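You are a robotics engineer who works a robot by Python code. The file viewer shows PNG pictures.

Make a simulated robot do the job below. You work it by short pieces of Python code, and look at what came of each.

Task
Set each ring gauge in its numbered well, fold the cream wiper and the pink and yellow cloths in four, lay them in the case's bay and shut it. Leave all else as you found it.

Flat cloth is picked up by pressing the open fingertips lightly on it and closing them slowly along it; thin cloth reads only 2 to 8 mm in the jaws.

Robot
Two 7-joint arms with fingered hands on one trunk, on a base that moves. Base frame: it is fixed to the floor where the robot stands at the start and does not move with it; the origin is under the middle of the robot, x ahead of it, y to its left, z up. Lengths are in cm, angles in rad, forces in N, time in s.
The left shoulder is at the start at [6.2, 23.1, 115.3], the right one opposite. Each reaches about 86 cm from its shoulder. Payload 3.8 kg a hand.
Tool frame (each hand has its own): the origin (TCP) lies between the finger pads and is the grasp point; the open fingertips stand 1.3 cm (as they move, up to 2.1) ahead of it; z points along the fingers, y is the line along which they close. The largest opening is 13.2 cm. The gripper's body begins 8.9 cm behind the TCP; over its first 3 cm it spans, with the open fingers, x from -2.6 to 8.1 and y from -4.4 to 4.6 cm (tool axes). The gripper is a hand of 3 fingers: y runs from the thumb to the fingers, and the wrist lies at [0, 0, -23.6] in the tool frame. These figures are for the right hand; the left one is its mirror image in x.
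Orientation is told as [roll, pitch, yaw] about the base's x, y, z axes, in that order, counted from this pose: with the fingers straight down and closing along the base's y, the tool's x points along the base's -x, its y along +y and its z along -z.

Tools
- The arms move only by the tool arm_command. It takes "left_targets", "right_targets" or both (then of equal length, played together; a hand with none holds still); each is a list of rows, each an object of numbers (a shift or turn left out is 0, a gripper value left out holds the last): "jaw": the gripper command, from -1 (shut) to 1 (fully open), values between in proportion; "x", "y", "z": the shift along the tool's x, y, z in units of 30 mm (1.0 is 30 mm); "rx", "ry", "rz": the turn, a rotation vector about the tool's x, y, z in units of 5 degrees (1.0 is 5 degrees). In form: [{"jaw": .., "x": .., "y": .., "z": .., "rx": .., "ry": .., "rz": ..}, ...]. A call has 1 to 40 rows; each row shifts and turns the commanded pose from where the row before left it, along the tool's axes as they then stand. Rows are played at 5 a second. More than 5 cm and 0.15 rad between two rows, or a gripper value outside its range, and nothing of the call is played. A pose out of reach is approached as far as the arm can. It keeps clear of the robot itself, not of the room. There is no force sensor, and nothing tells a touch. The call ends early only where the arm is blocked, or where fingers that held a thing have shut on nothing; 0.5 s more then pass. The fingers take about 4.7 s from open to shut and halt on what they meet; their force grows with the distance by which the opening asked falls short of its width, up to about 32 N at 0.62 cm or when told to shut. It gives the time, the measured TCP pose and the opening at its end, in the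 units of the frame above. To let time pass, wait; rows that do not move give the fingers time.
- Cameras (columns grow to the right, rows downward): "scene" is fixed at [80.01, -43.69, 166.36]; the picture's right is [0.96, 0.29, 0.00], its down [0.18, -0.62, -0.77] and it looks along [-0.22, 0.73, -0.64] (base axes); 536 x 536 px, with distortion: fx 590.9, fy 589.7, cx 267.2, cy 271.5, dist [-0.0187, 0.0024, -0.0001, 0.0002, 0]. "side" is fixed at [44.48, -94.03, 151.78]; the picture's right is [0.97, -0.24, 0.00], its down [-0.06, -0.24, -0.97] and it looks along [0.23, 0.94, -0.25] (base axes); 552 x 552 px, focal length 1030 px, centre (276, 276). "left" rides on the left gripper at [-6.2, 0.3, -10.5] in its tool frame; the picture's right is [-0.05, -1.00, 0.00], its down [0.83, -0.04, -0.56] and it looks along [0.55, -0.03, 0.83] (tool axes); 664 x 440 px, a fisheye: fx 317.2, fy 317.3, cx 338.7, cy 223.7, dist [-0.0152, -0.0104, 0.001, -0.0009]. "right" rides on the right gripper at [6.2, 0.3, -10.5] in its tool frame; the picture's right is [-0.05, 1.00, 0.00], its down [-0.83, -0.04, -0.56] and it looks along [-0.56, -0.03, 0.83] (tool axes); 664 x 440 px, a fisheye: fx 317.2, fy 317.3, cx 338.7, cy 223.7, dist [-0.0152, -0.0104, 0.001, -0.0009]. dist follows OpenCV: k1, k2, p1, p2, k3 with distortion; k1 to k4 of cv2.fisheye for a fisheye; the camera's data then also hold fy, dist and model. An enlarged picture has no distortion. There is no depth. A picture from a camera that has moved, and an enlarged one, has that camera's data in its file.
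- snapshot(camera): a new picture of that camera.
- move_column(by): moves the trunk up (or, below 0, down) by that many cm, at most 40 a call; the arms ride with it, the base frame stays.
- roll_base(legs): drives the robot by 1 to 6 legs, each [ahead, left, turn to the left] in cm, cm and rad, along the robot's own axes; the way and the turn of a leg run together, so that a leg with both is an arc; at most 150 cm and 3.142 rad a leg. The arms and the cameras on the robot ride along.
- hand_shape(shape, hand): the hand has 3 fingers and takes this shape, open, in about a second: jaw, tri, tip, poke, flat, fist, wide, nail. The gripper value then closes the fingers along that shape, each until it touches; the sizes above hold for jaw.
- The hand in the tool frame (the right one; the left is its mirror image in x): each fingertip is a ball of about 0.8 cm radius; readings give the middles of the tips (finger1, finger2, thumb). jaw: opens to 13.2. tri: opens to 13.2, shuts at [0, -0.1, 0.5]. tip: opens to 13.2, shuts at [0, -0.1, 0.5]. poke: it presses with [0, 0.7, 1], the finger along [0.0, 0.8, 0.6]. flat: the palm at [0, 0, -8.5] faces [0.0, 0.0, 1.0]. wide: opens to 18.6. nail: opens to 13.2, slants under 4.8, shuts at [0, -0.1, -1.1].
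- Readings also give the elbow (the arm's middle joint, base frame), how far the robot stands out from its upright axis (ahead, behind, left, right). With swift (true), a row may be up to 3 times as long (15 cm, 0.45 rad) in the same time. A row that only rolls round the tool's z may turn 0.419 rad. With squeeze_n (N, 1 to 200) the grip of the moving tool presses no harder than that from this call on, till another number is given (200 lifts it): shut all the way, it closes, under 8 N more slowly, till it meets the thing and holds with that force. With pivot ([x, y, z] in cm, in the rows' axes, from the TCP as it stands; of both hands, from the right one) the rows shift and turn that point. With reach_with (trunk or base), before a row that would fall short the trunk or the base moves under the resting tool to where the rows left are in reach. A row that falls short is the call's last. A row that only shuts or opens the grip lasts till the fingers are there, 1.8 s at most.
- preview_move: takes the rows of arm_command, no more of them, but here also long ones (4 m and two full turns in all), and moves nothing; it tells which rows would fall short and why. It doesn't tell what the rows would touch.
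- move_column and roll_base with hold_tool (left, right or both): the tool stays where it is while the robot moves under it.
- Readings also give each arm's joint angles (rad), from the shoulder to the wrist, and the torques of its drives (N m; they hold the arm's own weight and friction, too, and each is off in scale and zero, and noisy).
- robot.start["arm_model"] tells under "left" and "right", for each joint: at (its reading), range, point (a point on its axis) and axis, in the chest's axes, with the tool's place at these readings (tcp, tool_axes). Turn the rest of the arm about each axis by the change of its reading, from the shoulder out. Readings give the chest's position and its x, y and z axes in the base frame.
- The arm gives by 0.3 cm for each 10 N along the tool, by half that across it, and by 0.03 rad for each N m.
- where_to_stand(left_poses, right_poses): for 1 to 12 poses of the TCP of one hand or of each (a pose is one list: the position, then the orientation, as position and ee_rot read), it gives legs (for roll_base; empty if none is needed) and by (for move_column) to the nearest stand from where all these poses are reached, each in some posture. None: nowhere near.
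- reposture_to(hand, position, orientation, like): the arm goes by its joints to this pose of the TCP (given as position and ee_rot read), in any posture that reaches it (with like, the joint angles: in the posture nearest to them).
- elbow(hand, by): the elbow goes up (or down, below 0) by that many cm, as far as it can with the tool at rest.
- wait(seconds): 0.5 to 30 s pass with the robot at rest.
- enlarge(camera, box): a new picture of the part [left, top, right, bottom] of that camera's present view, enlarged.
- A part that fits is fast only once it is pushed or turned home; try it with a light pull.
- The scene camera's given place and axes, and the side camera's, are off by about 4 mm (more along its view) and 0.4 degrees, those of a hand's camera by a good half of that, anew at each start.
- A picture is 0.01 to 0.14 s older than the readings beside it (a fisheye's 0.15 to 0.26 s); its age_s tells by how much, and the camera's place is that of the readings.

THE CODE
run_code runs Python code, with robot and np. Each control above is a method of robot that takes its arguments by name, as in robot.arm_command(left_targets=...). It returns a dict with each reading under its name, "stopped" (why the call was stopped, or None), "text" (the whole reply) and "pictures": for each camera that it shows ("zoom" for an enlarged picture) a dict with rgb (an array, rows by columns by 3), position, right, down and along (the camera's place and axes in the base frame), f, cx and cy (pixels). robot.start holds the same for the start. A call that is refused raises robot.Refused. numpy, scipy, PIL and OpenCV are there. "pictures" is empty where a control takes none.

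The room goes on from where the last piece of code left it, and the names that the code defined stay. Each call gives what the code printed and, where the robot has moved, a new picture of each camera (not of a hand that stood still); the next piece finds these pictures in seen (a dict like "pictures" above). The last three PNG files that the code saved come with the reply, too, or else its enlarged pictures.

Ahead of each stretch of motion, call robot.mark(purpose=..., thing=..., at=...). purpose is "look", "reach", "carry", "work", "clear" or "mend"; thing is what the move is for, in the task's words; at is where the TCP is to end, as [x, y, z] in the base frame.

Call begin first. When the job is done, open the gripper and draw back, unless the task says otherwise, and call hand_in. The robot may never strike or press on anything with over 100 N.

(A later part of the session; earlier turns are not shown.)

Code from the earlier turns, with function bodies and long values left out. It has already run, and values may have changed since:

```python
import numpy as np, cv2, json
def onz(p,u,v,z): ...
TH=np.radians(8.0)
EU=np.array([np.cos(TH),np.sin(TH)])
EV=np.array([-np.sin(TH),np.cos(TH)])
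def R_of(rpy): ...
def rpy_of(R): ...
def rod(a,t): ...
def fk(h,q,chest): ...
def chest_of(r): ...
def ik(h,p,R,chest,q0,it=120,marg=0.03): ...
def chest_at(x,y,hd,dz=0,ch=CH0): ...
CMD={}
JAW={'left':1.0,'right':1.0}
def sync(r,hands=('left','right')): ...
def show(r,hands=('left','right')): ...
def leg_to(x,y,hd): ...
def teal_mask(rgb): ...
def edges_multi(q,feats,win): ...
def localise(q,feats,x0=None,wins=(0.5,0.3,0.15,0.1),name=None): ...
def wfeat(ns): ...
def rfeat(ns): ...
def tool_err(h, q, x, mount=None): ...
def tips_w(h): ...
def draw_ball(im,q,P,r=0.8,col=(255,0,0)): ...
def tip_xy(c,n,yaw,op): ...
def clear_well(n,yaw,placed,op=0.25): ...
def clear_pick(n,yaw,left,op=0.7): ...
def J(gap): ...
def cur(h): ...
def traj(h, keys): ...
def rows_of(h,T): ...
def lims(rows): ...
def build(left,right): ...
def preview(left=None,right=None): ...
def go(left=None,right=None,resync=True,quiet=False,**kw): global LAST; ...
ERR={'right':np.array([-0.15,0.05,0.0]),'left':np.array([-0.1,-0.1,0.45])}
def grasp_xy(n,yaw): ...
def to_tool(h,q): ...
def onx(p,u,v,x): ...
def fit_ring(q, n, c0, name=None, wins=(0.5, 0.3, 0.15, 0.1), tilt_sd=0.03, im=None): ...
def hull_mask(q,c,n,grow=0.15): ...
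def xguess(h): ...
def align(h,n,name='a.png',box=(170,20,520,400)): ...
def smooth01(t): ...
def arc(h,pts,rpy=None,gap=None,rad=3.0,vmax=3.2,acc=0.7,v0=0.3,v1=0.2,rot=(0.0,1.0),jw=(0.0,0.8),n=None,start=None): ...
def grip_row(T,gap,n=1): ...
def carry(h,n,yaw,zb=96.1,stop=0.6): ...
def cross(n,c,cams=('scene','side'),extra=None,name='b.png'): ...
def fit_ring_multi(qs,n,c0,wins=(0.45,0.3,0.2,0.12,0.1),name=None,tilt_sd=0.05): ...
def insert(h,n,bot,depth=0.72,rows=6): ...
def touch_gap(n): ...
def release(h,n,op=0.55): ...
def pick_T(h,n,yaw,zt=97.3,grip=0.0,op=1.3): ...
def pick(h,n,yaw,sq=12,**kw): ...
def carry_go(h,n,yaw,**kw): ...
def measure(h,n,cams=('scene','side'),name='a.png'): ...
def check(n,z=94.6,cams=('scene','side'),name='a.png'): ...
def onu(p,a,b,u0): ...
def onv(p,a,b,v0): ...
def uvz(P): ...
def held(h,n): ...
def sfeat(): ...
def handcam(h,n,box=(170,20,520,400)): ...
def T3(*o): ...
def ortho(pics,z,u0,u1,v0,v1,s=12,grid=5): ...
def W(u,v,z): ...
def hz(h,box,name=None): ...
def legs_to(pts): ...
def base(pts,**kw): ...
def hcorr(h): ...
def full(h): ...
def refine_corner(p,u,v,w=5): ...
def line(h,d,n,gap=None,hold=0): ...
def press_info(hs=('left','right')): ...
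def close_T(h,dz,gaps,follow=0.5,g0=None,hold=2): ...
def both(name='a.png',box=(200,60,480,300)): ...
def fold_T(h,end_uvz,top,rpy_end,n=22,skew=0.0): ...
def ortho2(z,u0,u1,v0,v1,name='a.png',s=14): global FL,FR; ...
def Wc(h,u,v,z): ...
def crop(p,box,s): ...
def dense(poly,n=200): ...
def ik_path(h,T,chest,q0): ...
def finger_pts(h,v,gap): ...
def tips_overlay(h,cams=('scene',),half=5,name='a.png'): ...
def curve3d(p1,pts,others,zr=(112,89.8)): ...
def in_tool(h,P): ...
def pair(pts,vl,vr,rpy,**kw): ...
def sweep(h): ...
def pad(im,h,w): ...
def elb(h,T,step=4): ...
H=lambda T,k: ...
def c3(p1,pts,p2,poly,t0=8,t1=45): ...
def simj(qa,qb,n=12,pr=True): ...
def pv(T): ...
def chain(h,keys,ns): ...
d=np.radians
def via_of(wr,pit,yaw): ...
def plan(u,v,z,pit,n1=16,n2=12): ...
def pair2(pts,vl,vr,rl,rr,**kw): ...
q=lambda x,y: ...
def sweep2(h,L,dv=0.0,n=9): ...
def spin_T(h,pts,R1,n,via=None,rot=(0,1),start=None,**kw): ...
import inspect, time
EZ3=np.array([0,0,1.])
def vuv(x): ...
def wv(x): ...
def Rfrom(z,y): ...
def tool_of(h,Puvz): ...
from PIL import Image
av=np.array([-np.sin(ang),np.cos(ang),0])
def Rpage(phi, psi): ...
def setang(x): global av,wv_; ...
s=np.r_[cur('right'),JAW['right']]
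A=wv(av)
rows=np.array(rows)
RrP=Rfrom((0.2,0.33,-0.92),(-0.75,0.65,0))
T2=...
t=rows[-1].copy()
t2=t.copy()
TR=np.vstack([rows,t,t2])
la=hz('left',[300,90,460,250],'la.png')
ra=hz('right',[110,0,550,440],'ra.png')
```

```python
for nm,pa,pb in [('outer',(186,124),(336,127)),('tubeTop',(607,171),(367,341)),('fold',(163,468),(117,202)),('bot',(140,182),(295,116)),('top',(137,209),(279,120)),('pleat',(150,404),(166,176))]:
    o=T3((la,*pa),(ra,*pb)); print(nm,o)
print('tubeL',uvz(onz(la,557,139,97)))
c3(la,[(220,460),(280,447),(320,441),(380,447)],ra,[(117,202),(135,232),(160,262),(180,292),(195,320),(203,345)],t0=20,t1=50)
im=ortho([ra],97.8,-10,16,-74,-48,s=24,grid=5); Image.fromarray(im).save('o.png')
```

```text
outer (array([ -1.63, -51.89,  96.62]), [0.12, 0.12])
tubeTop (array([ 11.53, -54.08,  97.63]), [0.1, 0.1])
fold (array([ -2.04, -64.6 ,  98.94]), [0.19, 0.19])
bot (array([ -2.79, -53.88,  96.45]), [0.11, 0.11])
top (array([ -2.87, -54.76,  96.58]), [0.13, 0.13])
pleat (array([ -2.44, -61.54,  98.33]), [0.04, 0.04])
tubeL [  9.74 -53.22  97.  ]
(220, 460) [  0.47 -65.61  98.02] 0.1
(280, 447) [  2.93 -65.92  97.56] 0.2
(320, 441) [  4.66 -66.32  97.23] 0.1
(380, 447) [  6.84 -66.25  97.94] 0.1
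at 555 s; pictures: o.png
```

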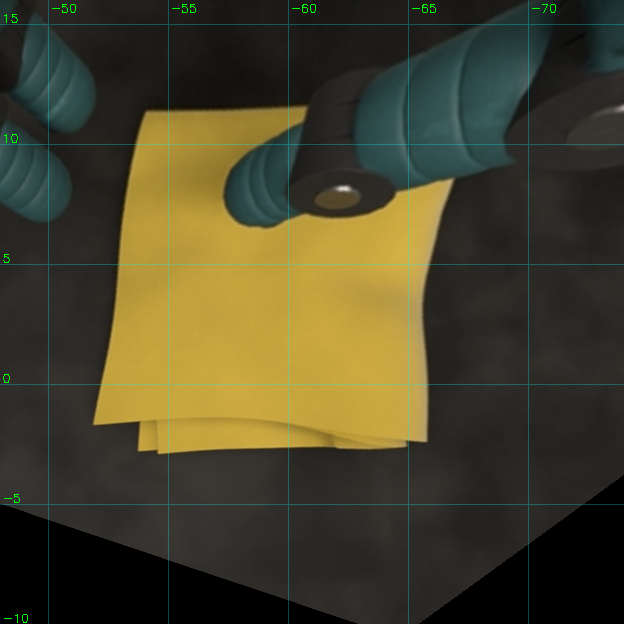

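```python
RrP=Rfrom((0.22,0.33,-0.92),(-0.75,0.65,0))
N=30
TR=spin_T('right',[Wc('right',4.0,-57,110),Wc('right',-6.5,-84,111.5)],RrP,22,v0=0.8,gap=7,rot=(0.1,1),rad=5); TR=H(TR,N-22)
yw=TH-d(12)
RlH=R_of([d(11),0,yw]); print([np.round(vuv(RlH[:,i]),2) for i in range(3)])
sl=np.r_[cur('left'),JAW['left']]
TL=np.vstack([np.tile(sl,(5,1)),spin_T('left',[Wc('left',3.5,-64.3,107),Wc('left',4.0,-65.3,101.5)],RlH,N-5,gap=3.4,rot=(0,0.9),rad=4)])
elb('right',TR,6); elb('left',TL,5); preview(left=TL,right=TR)
def seg_d(TLi,TRi):
    pl=[TLi[:3]-R_of(TLi[3:6])@np.array(o) for o in [(0,0,0),(0,0,10),(0,0,17),(0,0,23.6),(6.2,0,10.5)]]
    pr=[TRi[:3]-R_of(TRi[3:6])@np.array(o) for o in [(0,0,0),(0,0,10),(0,0,17),(0,0,23.6),(-6.2,0,10.5)]]
    return min(np.linalg.norm(a-b) for a in pl for b in pr)
print([round(seg_d(TL[i],TR[i]),1) for i in range(0,N,2)])
```

```text
[array([-0.98,  0.21, -0.  ]), array([0.2 , 0.96, 0.19]), array([ 0.04,  0.19, -0.98])]
right 5 [ 2.42  0.66 -1.53  1.4   2.06 -1.59 -0.24] 0.0 elb [-10.35 -87.21 131.44] wr [  1.62 -59.9  133.68]
right 11 [ 2.33  1.17 -1.38  1.96  1.99 -1.5  -0.53] 0.0 elb [ -15.06 -103.04  130.25] wr [ -5.7  -74.89 134.03]
right 17 [ 2.15  1.61 -1.19  2.2   2.06 -1.44 -1.1 ] 0.0 elb [ -24.55 -113.44  126.29] wr [-10.68 -87.98 133.63]
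right 23 [ 2.    1.74 -1.05  2.22  2.12 -1.4  -1.39] 0.0 elb [ -27.99 -115.45  124.83] wr [-11.6  -91.88 133.2 ]
right 29 [ 1.93  1.73 -0.97  2.22  2.12 -1.41 -1.38] 0.0 elb [ -27.75 -115.49  124.47] wr [-11.6  -91.88 133.2 ]
left 4 [ 2.12  1.77 -1.11  2.11 -0.89  1.44  0.89] 0.0 elb [-30.13 -10.49 125.59] wr [-11.73 -31.24 136.77]
left 9 [ 2.18  1.57 -1.2   2.03 -0.92  1.5   0.67] 0.0 elb [-24.47 -13.24 126.76] wr [ -7.81 -36.11 136.45]
left 14 [ 2.31  1.21 -1.42  1.85 -0.98  1.51  0.34] 0.0 elb [-16.44 -21.4  129.6 ] wr [ -2.02 -47.14 134.5 ]
left 19 [ 2.4   0.82 -1.59  1.55 -1.    1.54 -0.09] 0.0 elb [-11.54 -33.11 131.31] wr [  2.26 -59.64 131.8 ]
left 24 [ 2.41  0.56 -1.7   1.36 -1.06  1.54 -0.46] 0.0 elb [-10.11 -41.24 130.17] wr [  3.33 -67.78 127.13]
left 29 [ 2.38  0.51 -1.72  1.36 -1.11  1.52 -0.55] 0.0 elb [ -9.64 -42.71 129.03] wr [  2.95 -69.42 124.28]
{'left_targets': (30, array([1.89, 0.1 ])), 'right_targets': (30, array([2.18, 0.07]))}
every row is in reach
left fingertips at the last pose, as now bent (base frame): [[76.5, -57.8, 101.1], [74.1, -57.7, 101.1], [74.8, -63.7, 100.0]]
right fingertips at the last pose, as now bent (base frame): [[64.9, -80.5, 110.6], [66.1, -78.6, 111.6], [69.9, -82.3, 111.0]]
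[np.float64(12.2), np.float64(13.9), np.float64(17.4), np.float64(21.2), np.float64(24.6), np.float64(25.4), np.float64(25.9), np.float64(26.3), np.float64(26.2), np.float64(25.5), np.float64(24.4), np.float64(22.4), np.float64(20.9), np.float64(20.1), np.float64(19.7)]
at 555 s; pictures: scene, side
```

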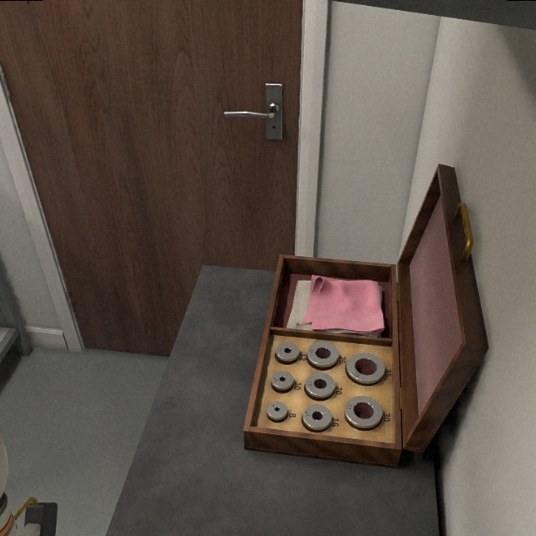

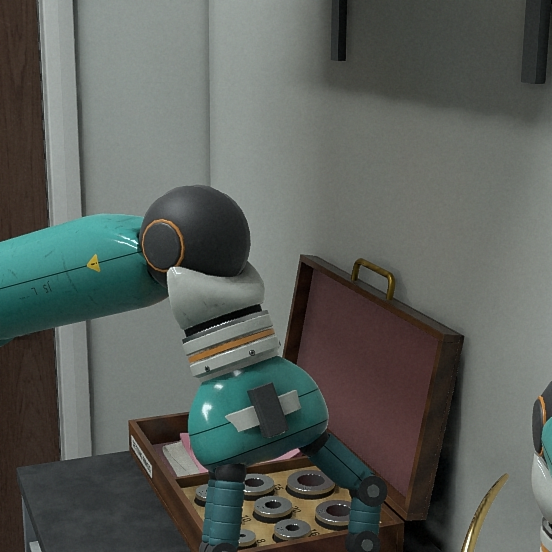

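```python
TR=spin_T('right',[Wc('right',4.0,-57,110),Wc('right',-5,-84,111.5)],RrP,22,v0=0.8,gap=7,rot=(0.1,1),rad=5); TR=H(TR,N-22)
robot.mark(purpose='reach',thing='yellow cloth',at=[float(x) for x in Wc('left',4.0,-65.3,97.8)])
r=go(left=TL,right=TR)
lc=hz('left',[130,0,550,420],'lc.png'); rc=hz('right',[200,20,480,300],'rc.png')
```

```text
t 561.5 stopped None
left [75.08, -60.77, 101.01] [0.19, 0.002, -0.068] gap 3.48 tips [[-1.25, 2.59, 0.56], [1.18, 2.6, 0.48], [0.07, -2.73, 0.41]] q [2.189, 0.506, -1.429, 1.361, -1.342, 1.716, -0.48] elb [60.41, -39.01, 124.12]
right [69.03, -80.87, 111.5] [0.048, -0.401, 0.996] gap 6.92 tips [[1.18, 4.11, 0.51], [-1.23, 4.26, 0.54], [-0.02, -4.39, 0.35]] q [2.272, 1.728, -1.391, 2.182, 2.114, -1.342, -1.442] elb [50.41, -114.5, 126.5]
at 562 s; pictures: scene, right, left, side, lc.png, rc.png
```

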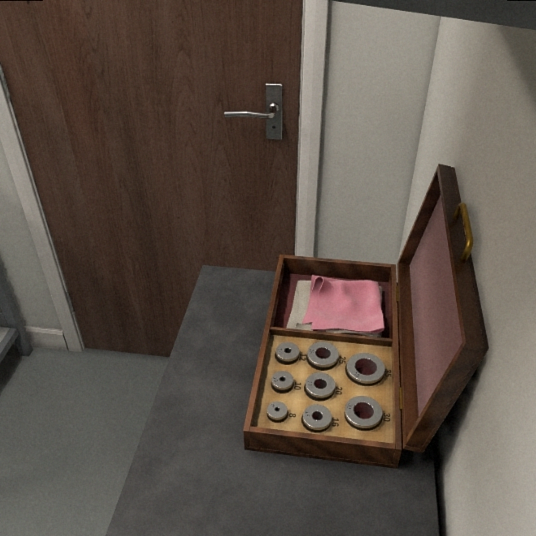

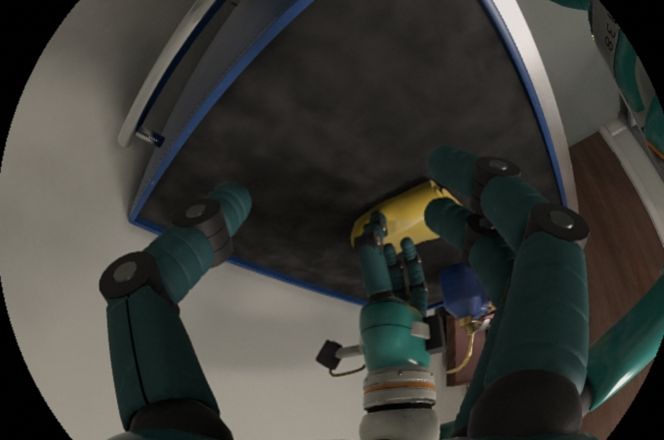

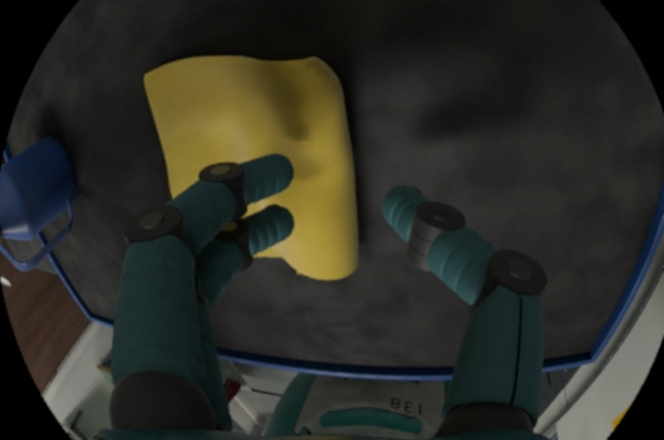

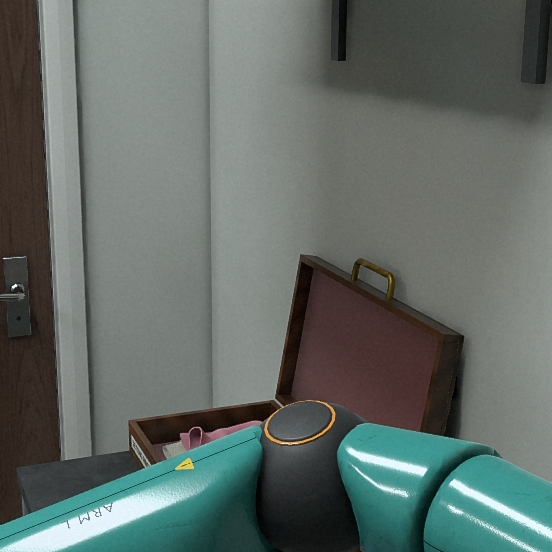

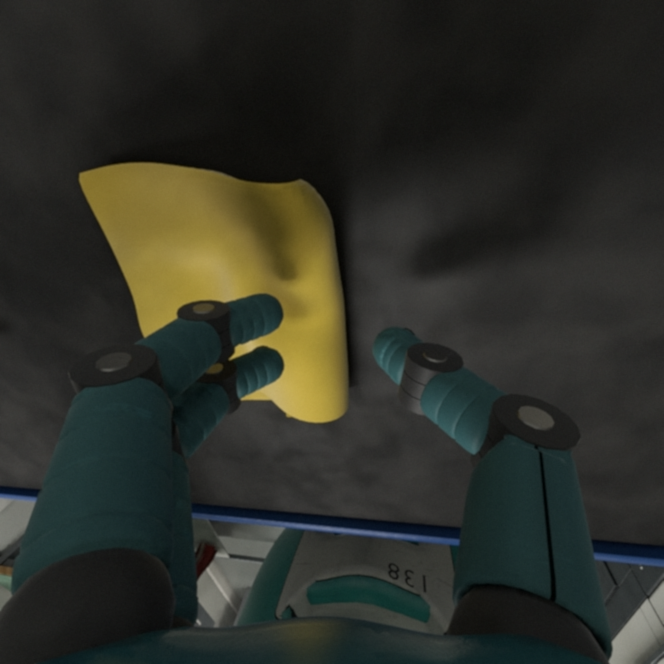

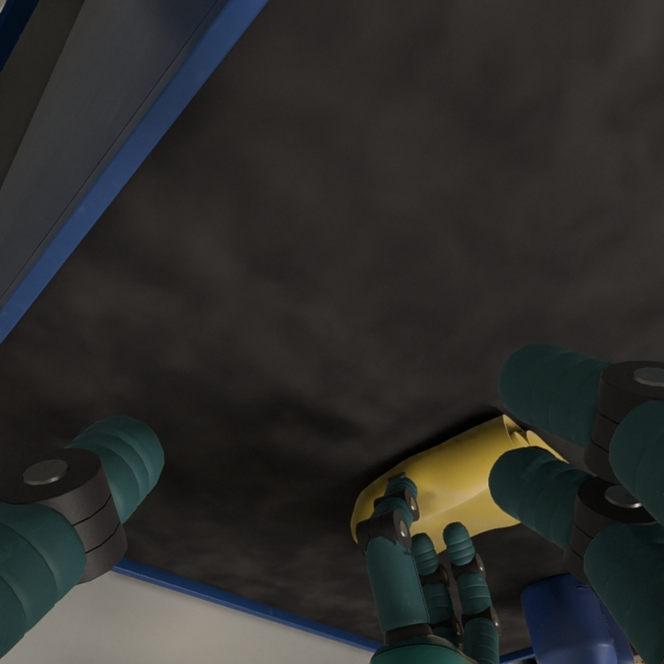

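```python
rc=hz('right',[340,160,470,290],'rc.png'); lc=hz('left',[130,40,400,310],'lc.png')
im=np.hstack([ortho([lc],97.3,-6,15,-72,-50,s=24,grid=2),ortho([lc],98.3,-6,15,-72,-50,s=24,grid=2)]); Image.fromarray(im).save('o.png')
print(uvz(lc['position']),uvz(rc['position']),[np.round(uvz(t),1) for t in tips_w('left')])
```

```text
[  9.67 -68.27 111.8 ] [-11.09 -91.22 118.59] [array([  5.6, -62.7, 100.9]), array([  3.2, -62.2, 101. ]), array([  3.2, -67.6, 100.1])]
at 562 s; pictures: rc.png, lc.png, o.png
```

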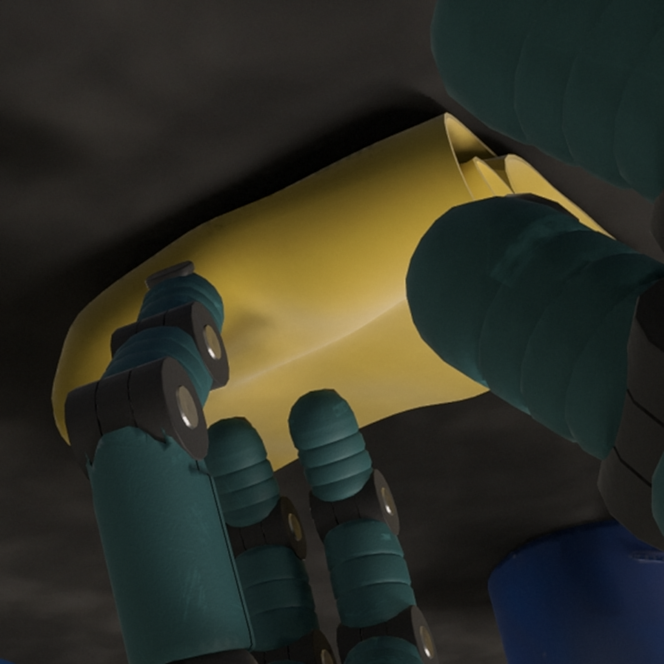

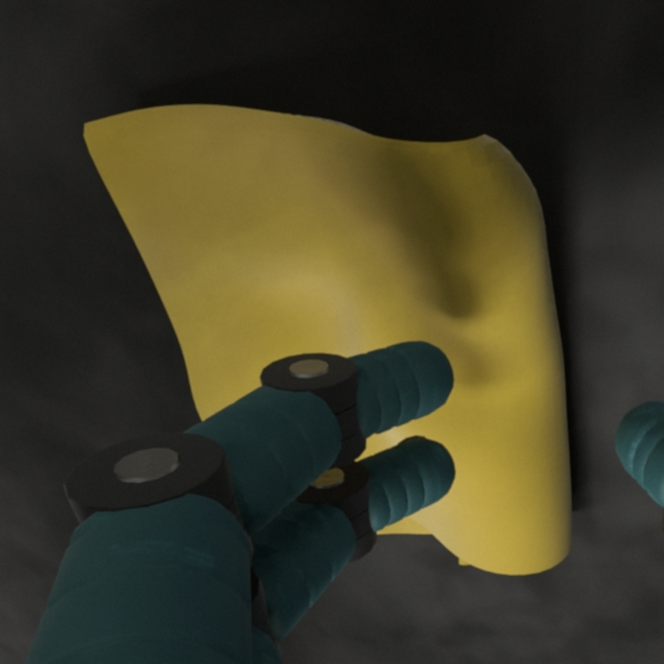

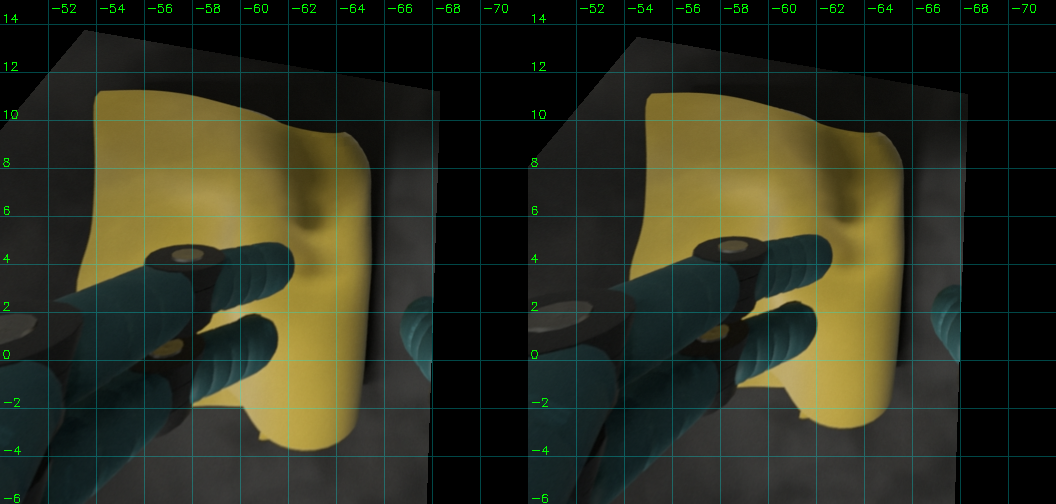

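```python
print(T3((lc,458,315),(rc,255,325)))
yw=TH-d(5)
def crest_pose(F,gap,sig,gcmd=None):
    e=[d(sig),0,yw]; R=R_of(e); p=W(*F)-R[:,1]*(gap/2+0.85)-R[:,2]*0.5-ERR['left']
    return np.r_[p,e,J(gap if gcmd is None else gcmd)]
F=(4.0,-61.9,97.7)
G=crest_pose(F,3.6,7.5); print(uvz(G[:3]+ERR['left']))
T=traj('left',[(4,G[:3]+[0,0,1.6],G[3:6],3.6),(5,G[:3])])
r=go(left=H(T,1),resync=False); press_info(('left',))
print([np.round(uvz(t),2) for t in tips_w('left')])
rc=hz('right',[340,150,470,280],'rc.png'); lc=hz('left',[180,40,460,320],'lc.png')
```

```text
(array([  5.14, -62.42,  97.71]), [0.66, 0.66])
[  3.77 -64.58  97.85]
t 563.6 stopped None
left [74.76, -60.0, 97.39] [0.138, -0.004, 0.05] gap 3.55 tips [[-1.25, 2.59, 0.56], [1.18, 2.6, 0.48], [0.04, -2.71, 0.37]] q [2.131, 0.553, -1.466, 1.44, -1.347, 1.613, -0.349] elb [60.58, -37.0, 122.59]
left measured-commanded [-0.02  0.06 -0.04] tips z [np.float64(97.62), np.float64(97.69), np.float64(97.07)] torques [11.0, 6.83, 6.62, -2.07, -0.03, 0.01, 0.02]
[array([  5.13, -61.71,  97.2 ]), array([  2.71, -61.5 ,  97.27]), array([  3.37, -66.85,  96.65])]
at 564 s; pictures: scene, left, side, rc.png, lc.png
```

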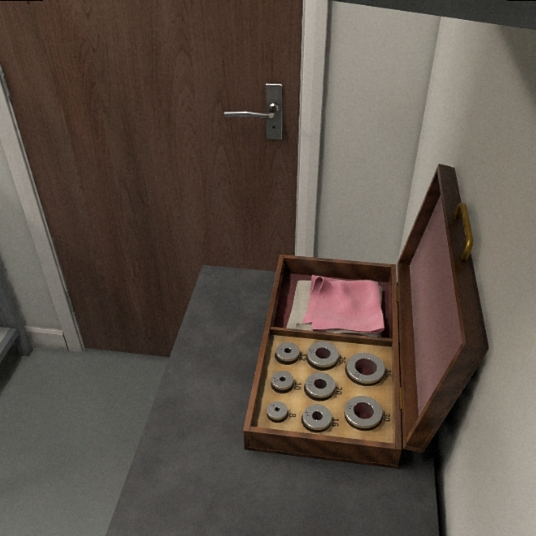

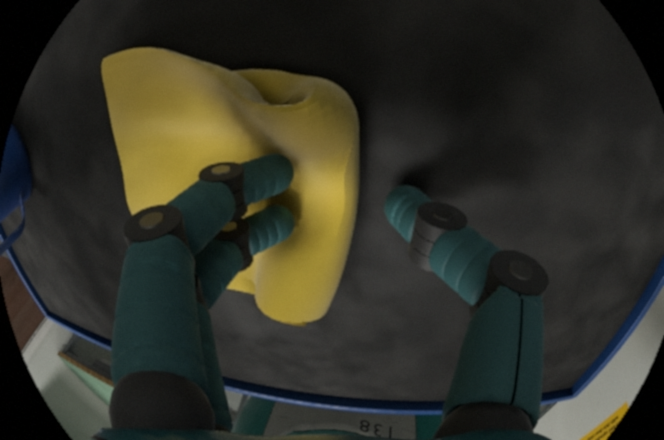

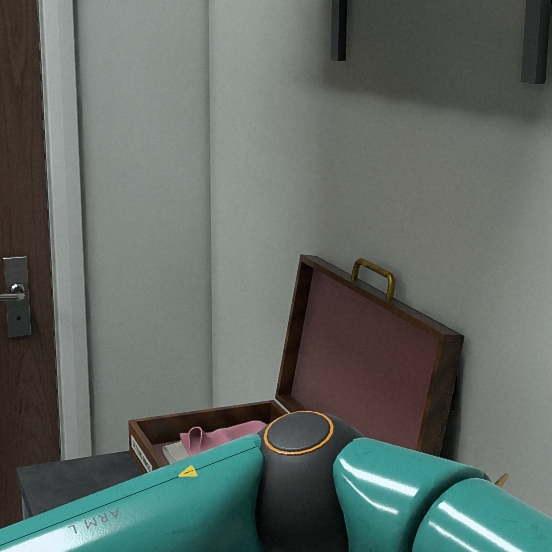

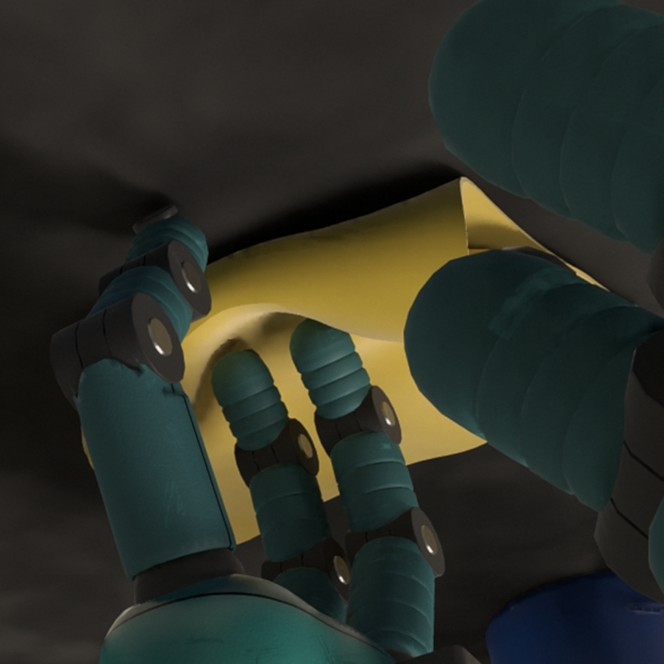

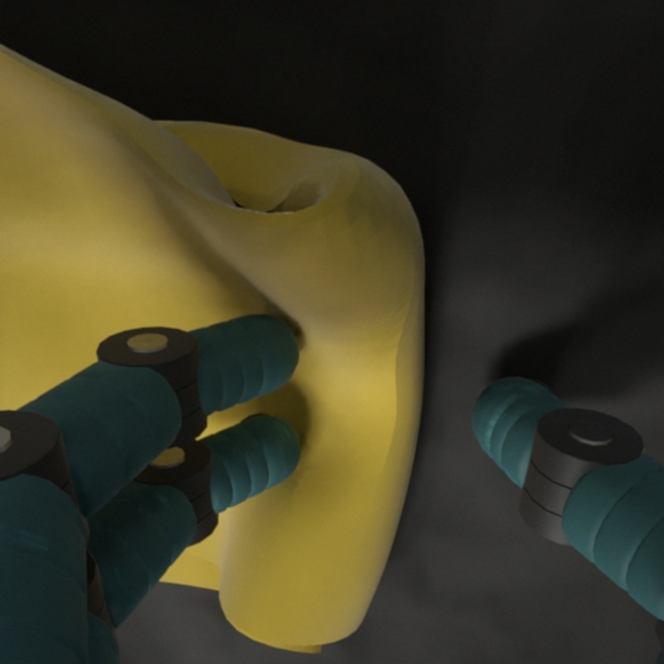

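```python
rows=[]
for g,z,sg in [(3.55,97.55,6),(3.2,97.45,4.5),(2.8,97.45,4.5),(2.4,97.45,4.5),(2.0,97.45,4.2),(1.6,97.45,3.5),(1.2,97.45,2.5)]:
    rows.append(crest_pose((4.0,-61.9,z),g,sg))
for gc in (0.7,0.2,0,0,0):
    rows.append(crest_pose((4.0,-61.9,97.45),1.0,2,gc))
robot.mark(purpose='work',thing='yellow cloth',at=[float(x) for x in rows[-1][:3]])
r=go(left=np.array(rows),resync=False,squeeze_n=25); press_info(('left',))
rc=hz('right',[340,150,470,280],'rc.png'); lc=hz('left',[180,40,460,320],'lc.png')
```

```text
t 566.7 stopped None
left [74.65, -58.67, 97.55] [0.042, -0.007, 0.051] gap 0.67 tips [[-1.14, 0.78, 0.42], [1.16, 0.8, 0.28], [0.01, -0.33, -0.01]] q [2.091, 0.654, -1.428, 1.525, -1.342, 1.548, -0.361] elb [60.01, -33.59, 122.21]
left measured-commanded [-0.06  0.07  0.07] tips z [np.float64(97.59), np.float64(97.72), np.float64(97.97)] torques [10.61, 6.16, 6.33, -2.17, -0.1, -0.05, 0.04]
at 567 s; pictures: scene, left, side, rc.png, lc.png
```

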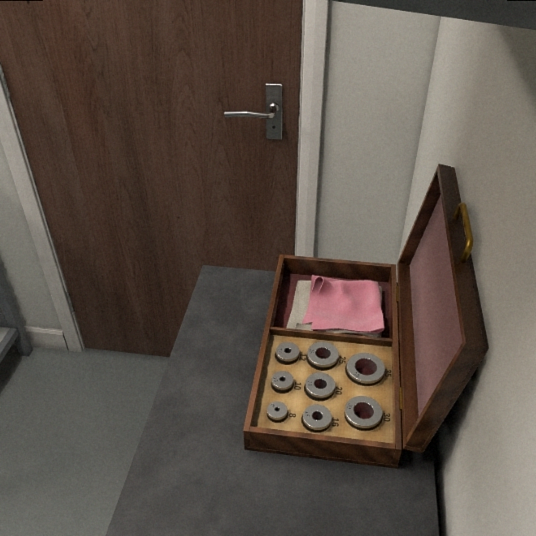

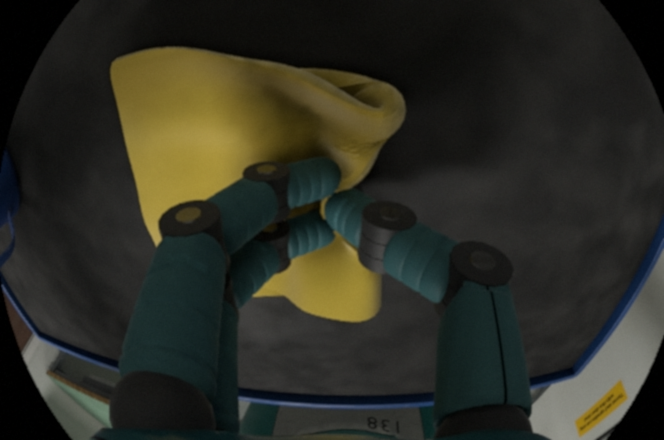

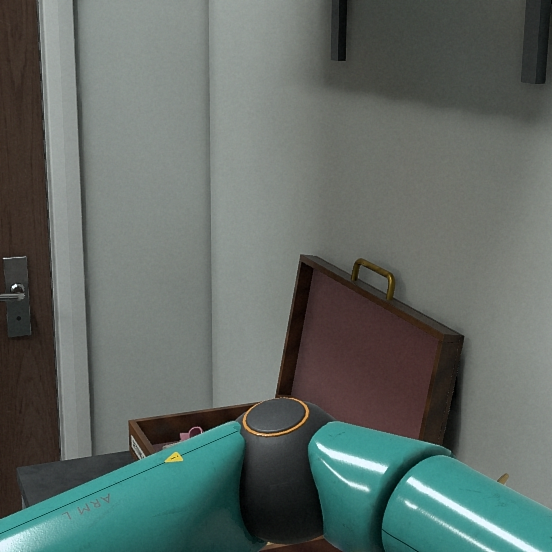

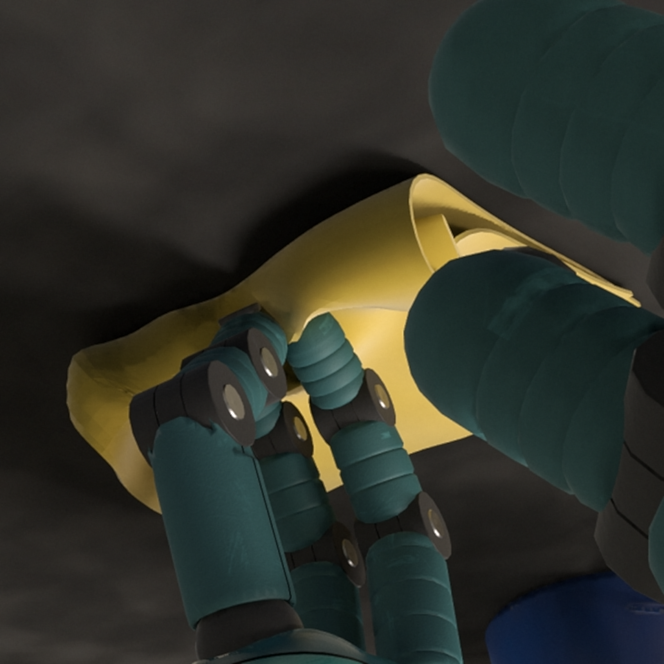

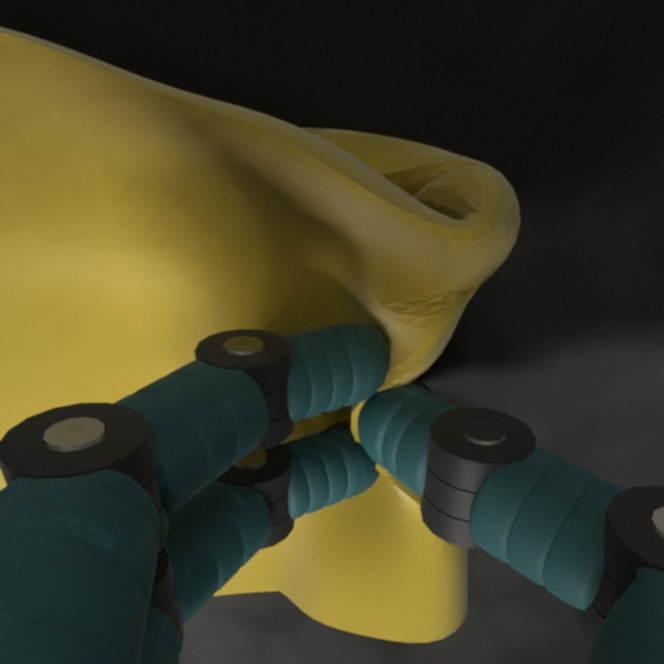

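```python
l2=hz('left',[290,140,390,240],'l2.png'); r2=hz('right',[375,175,445,245],'r2.png')
```

```text
at 567 s; pictures: l2.png, r2.png
```

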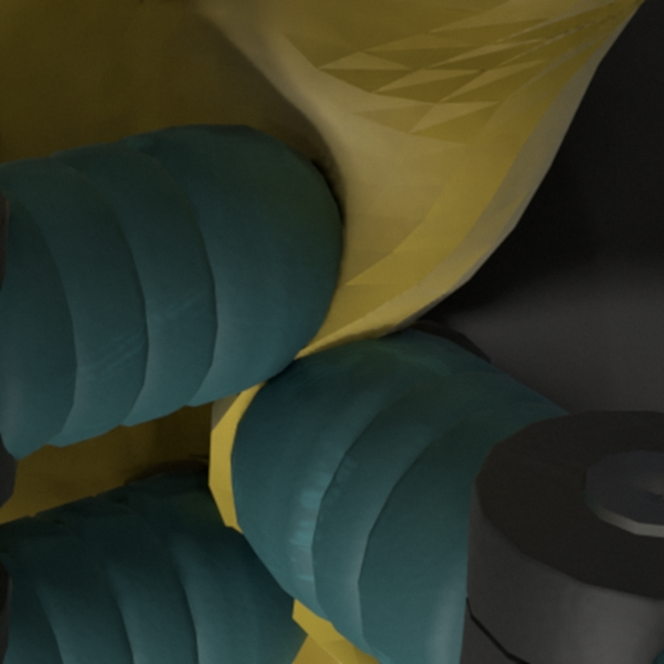

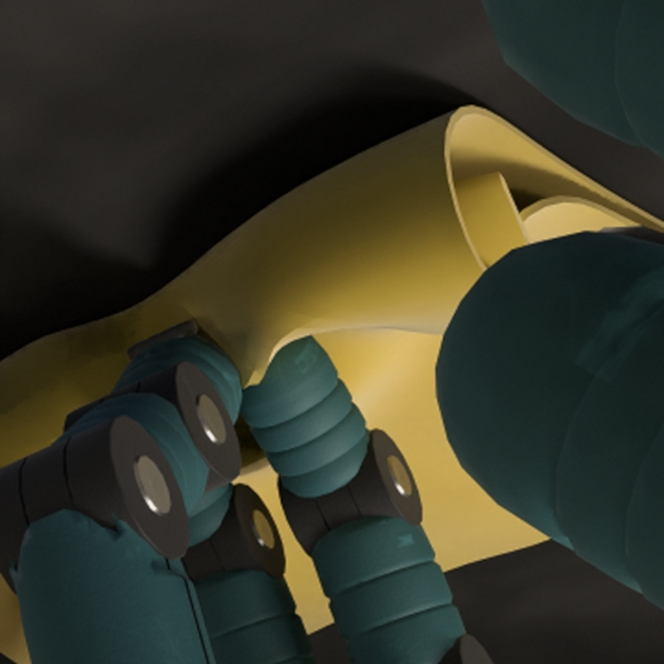

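```python
p=CMD['left'][0]
robot.mark(purpose='carry',thing='yellow cloth',at=[float(x) for x in W(-10,-52.5,115.5)])
T=traj('left',[(7,p+np.r_[0.8*EV,5.5],[0,0,yw])])
r=go(left=H(T,2))
rc=hz('right',[330,170,470,310],'rc.png'); lc=hz('left',[150,40,490,380],'lc.png')
```

```text
t 568.6 stopped None
left [74.58, -57.9, 103.0] [0.005, 0.0, 0.051] gap 0.44 tips [[-1.14, 0.78, 0.42], [1.24, 0.75, 0.39], [0.01, -0.33, -0.01]] q [2.145, 0.705, -1.363, 1.501, -1.269, 1.62, -0.401] elb [59.11, -32.59, 124.4]
at 569 s; pictures: scene, left, side, rc.png, lc.png
```

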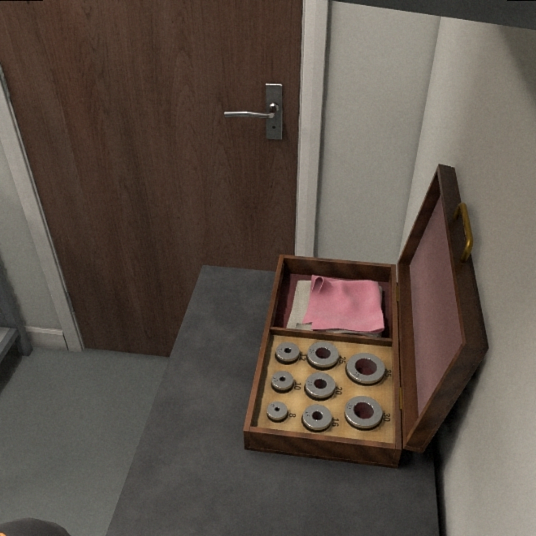

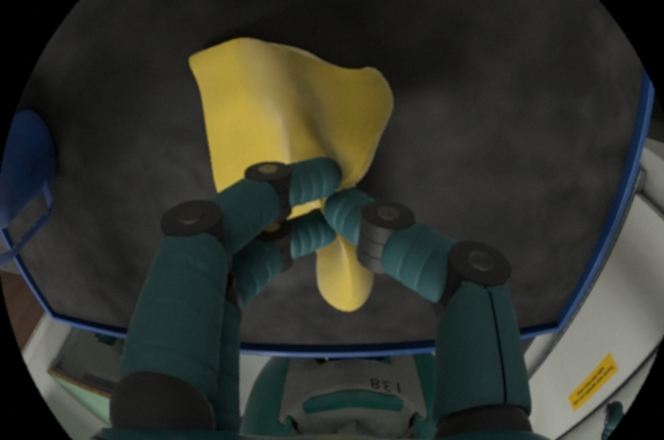

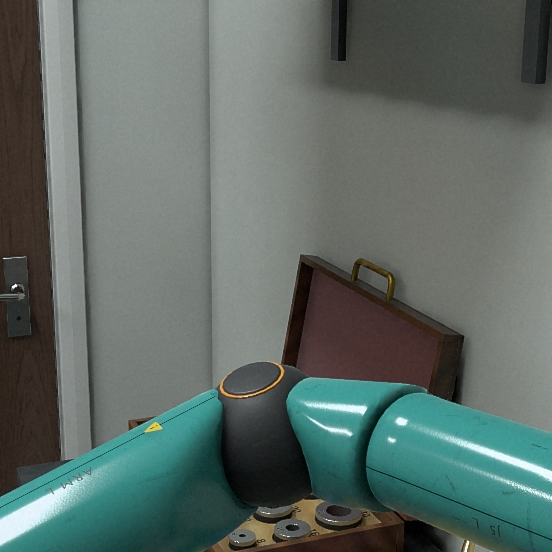

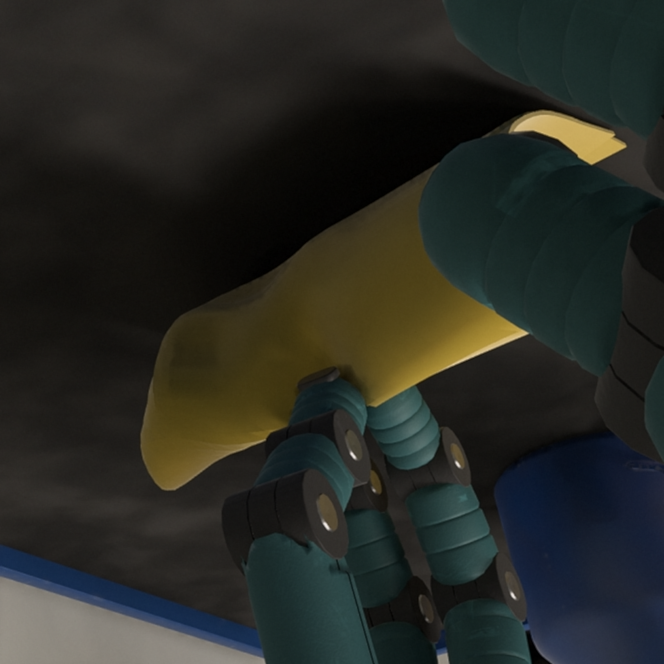

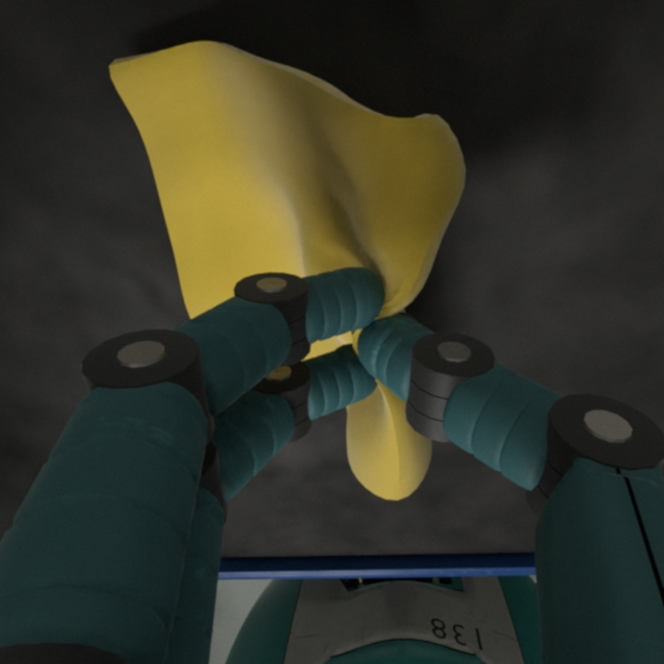

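```python
robot.mark(purpose='look',thing='yellow cloth',at=[float(x) for x in cur('right')[:3]])
s=np.r_[cur('right'),J(11.5)]
r=go(right=np.array([s]))
rc=hz('right',[370,170,490,290],'rc.png')
```

```text
t 569.8 stopped None
right [69.03, -80.87, 111.5] [0.048, -0.401, 0.996] gap 11.51 tips [[1.21, 6.6, 0.64], [-1.16, 6.53, 0.49], [0.04, -6.67, 0.47]] q [2.271, 1.728, -1.393, 2.182, 2.114, -1.34, -1.442] elb [50.39, -114.5, 126.61]
at 570 s; pictures: scene, right, side, rc.png
```

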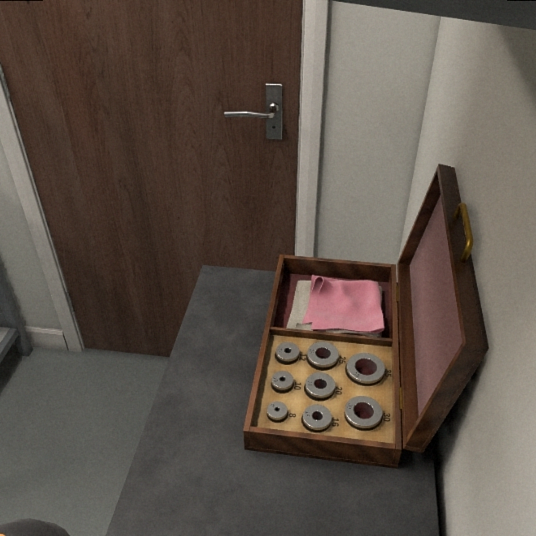

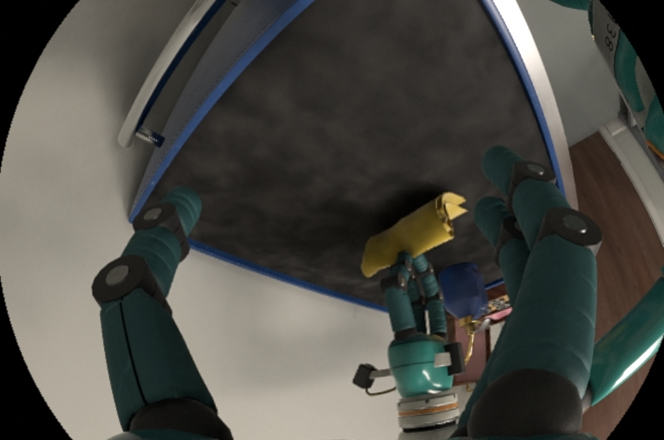

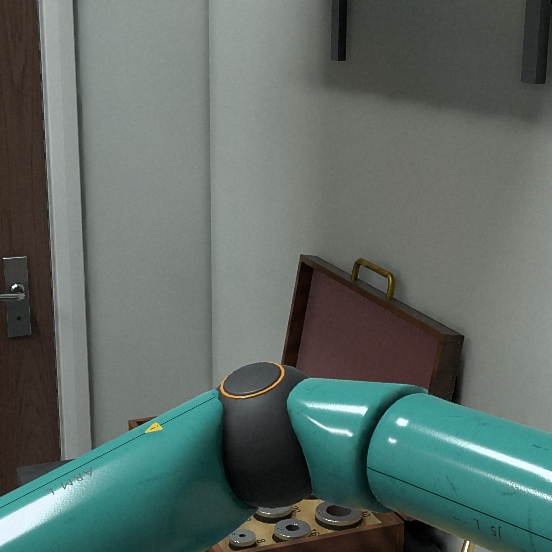

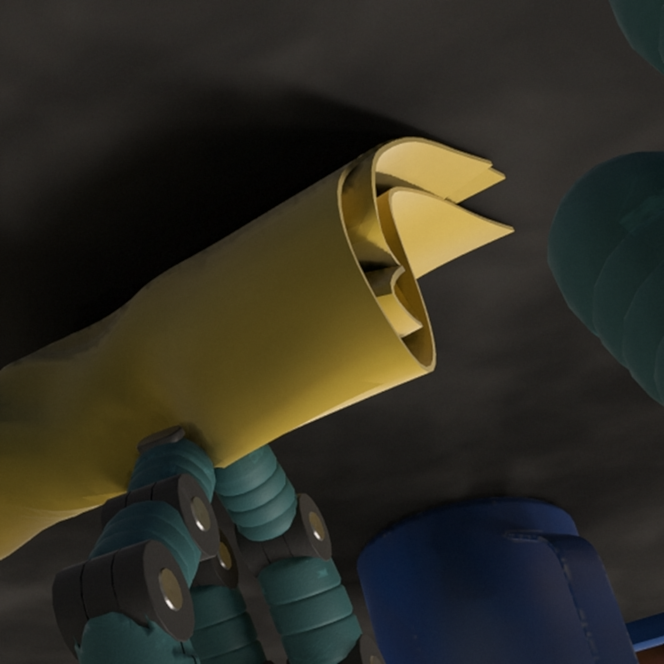

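```python
p=CMD['left'][0]
robot.mark(purpose='carry',thing='yellow cloth',at=[float(x) for x in W(-10,-52.5,115.5)])
T=traj('left',[(9,p+np.r_[1.5*EV-1.0*EU,8.5],[0,0,yw])])
r=go(left=H(T,3))
rc=hz('right',[350,180,520,350],'rc.png'); lc=hz('left',[190,40,490,340],'lc.png')
```

```text
t 572.3 stopped None
left [73.4, -56.56, 111.44] [-0.002, -0.002, 0.052] gap 0.41 tips [[-1.14, 0.78, 0.42], [1.24, 0.75, 0.39], [0.01, -0.33, -0.01]] q [2.255, 0.754, -1.288, 1.442, -1.176, 1.765, -0.431] elb [57.5, -32.2, 128.21]
at 573 s; pictures: scene, left, side, rc.png, lc.png
```

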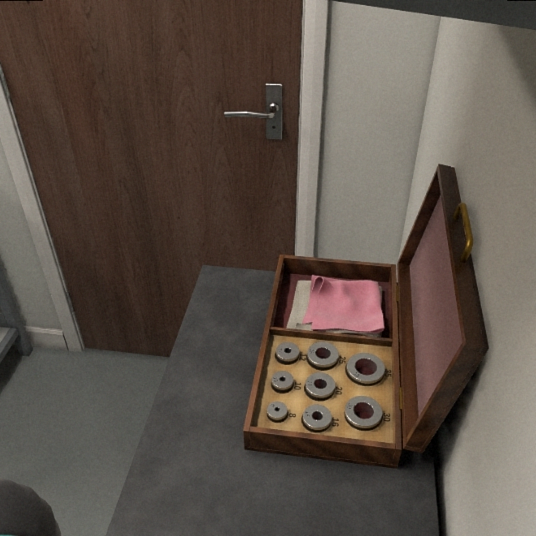

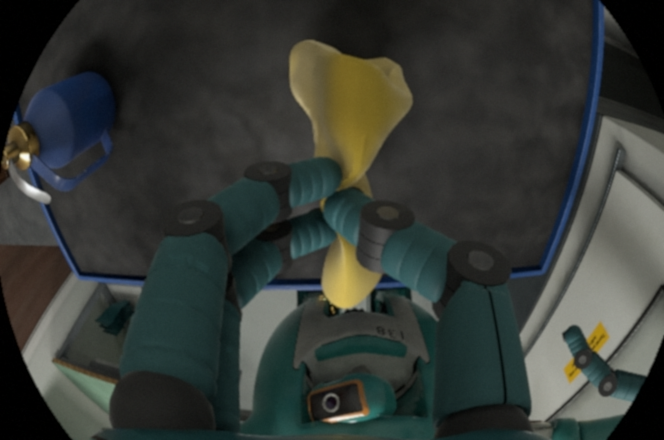

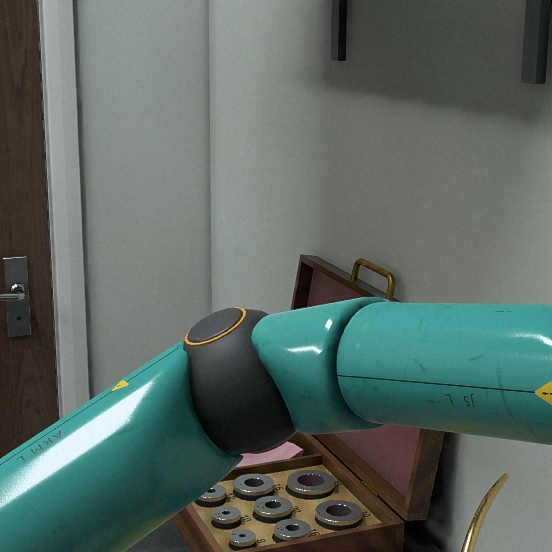

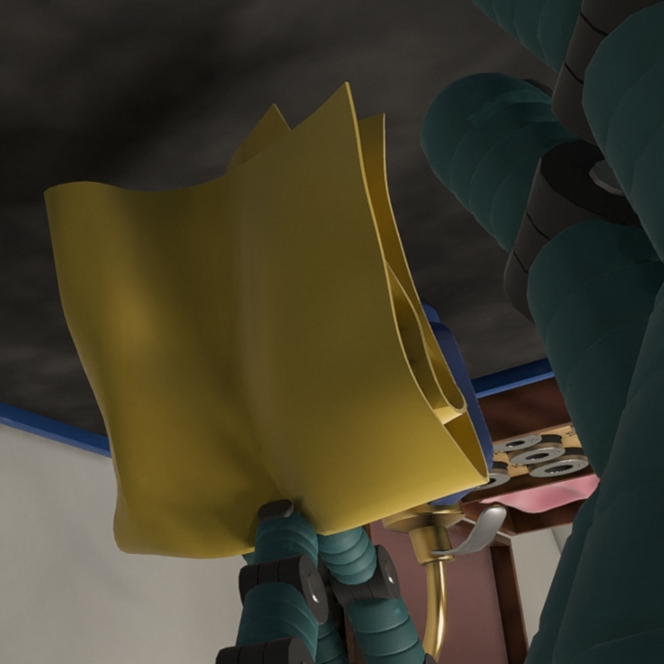

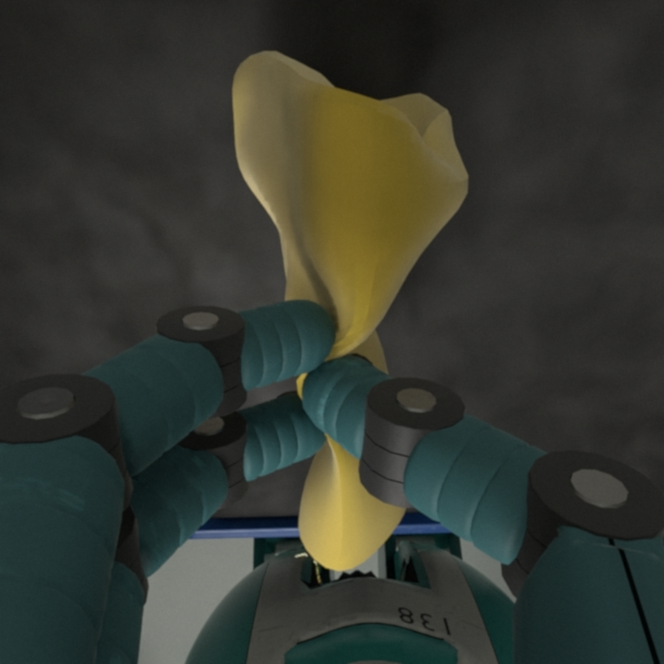

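```python
print(uvz(cur('left')[:3]+ERR['left']))
for nm,p in [('A',(347,83)),('B',(384,114)),('inner',(275,105)),('tubeA',(47,187)),('crestO',(487,482)),('crestI',(460,415)),('crestT',(125,548))]:
    print(nm,[np.round(uvz(onv(rc,*p,v)),1) for v in (-63,-61.5,-60,-58.5)])
r3=hz('right',[395,190,495,320],'r3.png')
```

```text
[  2.89 -60.92 111.86]
A [array([ -3.8, -63. ,  99.3]), array([ -3.4, -61.5,  98.3]), array([ -3. , -60. ,  97.3]), array([ -2.6, -58.5,  96.3])]
B [array([ -4.5, -63. , 101. ]), array([ -4.2, -61.5, 100. ]), array([ -3.8, -60. ,  99.1]), array([ -3.5, -58.5,  98.2])]
inner [array([ -1.3, -63. ,  98.9]), array([ -0.8, -61.5,  97.8]), array([ -0.3, -60. ,  96.8]), array([  0.2, -58.5,  95.7])]
tubeA [array([  8.4, -63. ,  97.6]), array([  9.4, -61.5,  96.5]), array([ 10.5, -60. ,  95.3]), array([ 11.5, -58.5,  94.2])]
crestO [array([ -3.9, -63. , 112.2]), array([ -3.5, -61.5, 111.8]), array([ -3.1, -60. , 111.5]), array([ -2.7, -58.5, 111.2])]
crestI [array([ -3.8, -63. , 110.4]), array([ -3.4, -61.5, 110. ]), array([ -3. , -60. , 109.5]), array([ -2.6, -58.5, 109.1])]
crestT [array([  7.2, -63. , 111.6]), array([  8.2, -61.5, 111.3]), array([  9.1, -60. , 110.9]), array([ 10.1, -58.5, 110.5])]
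at 573 s; pictures: r3.png
```

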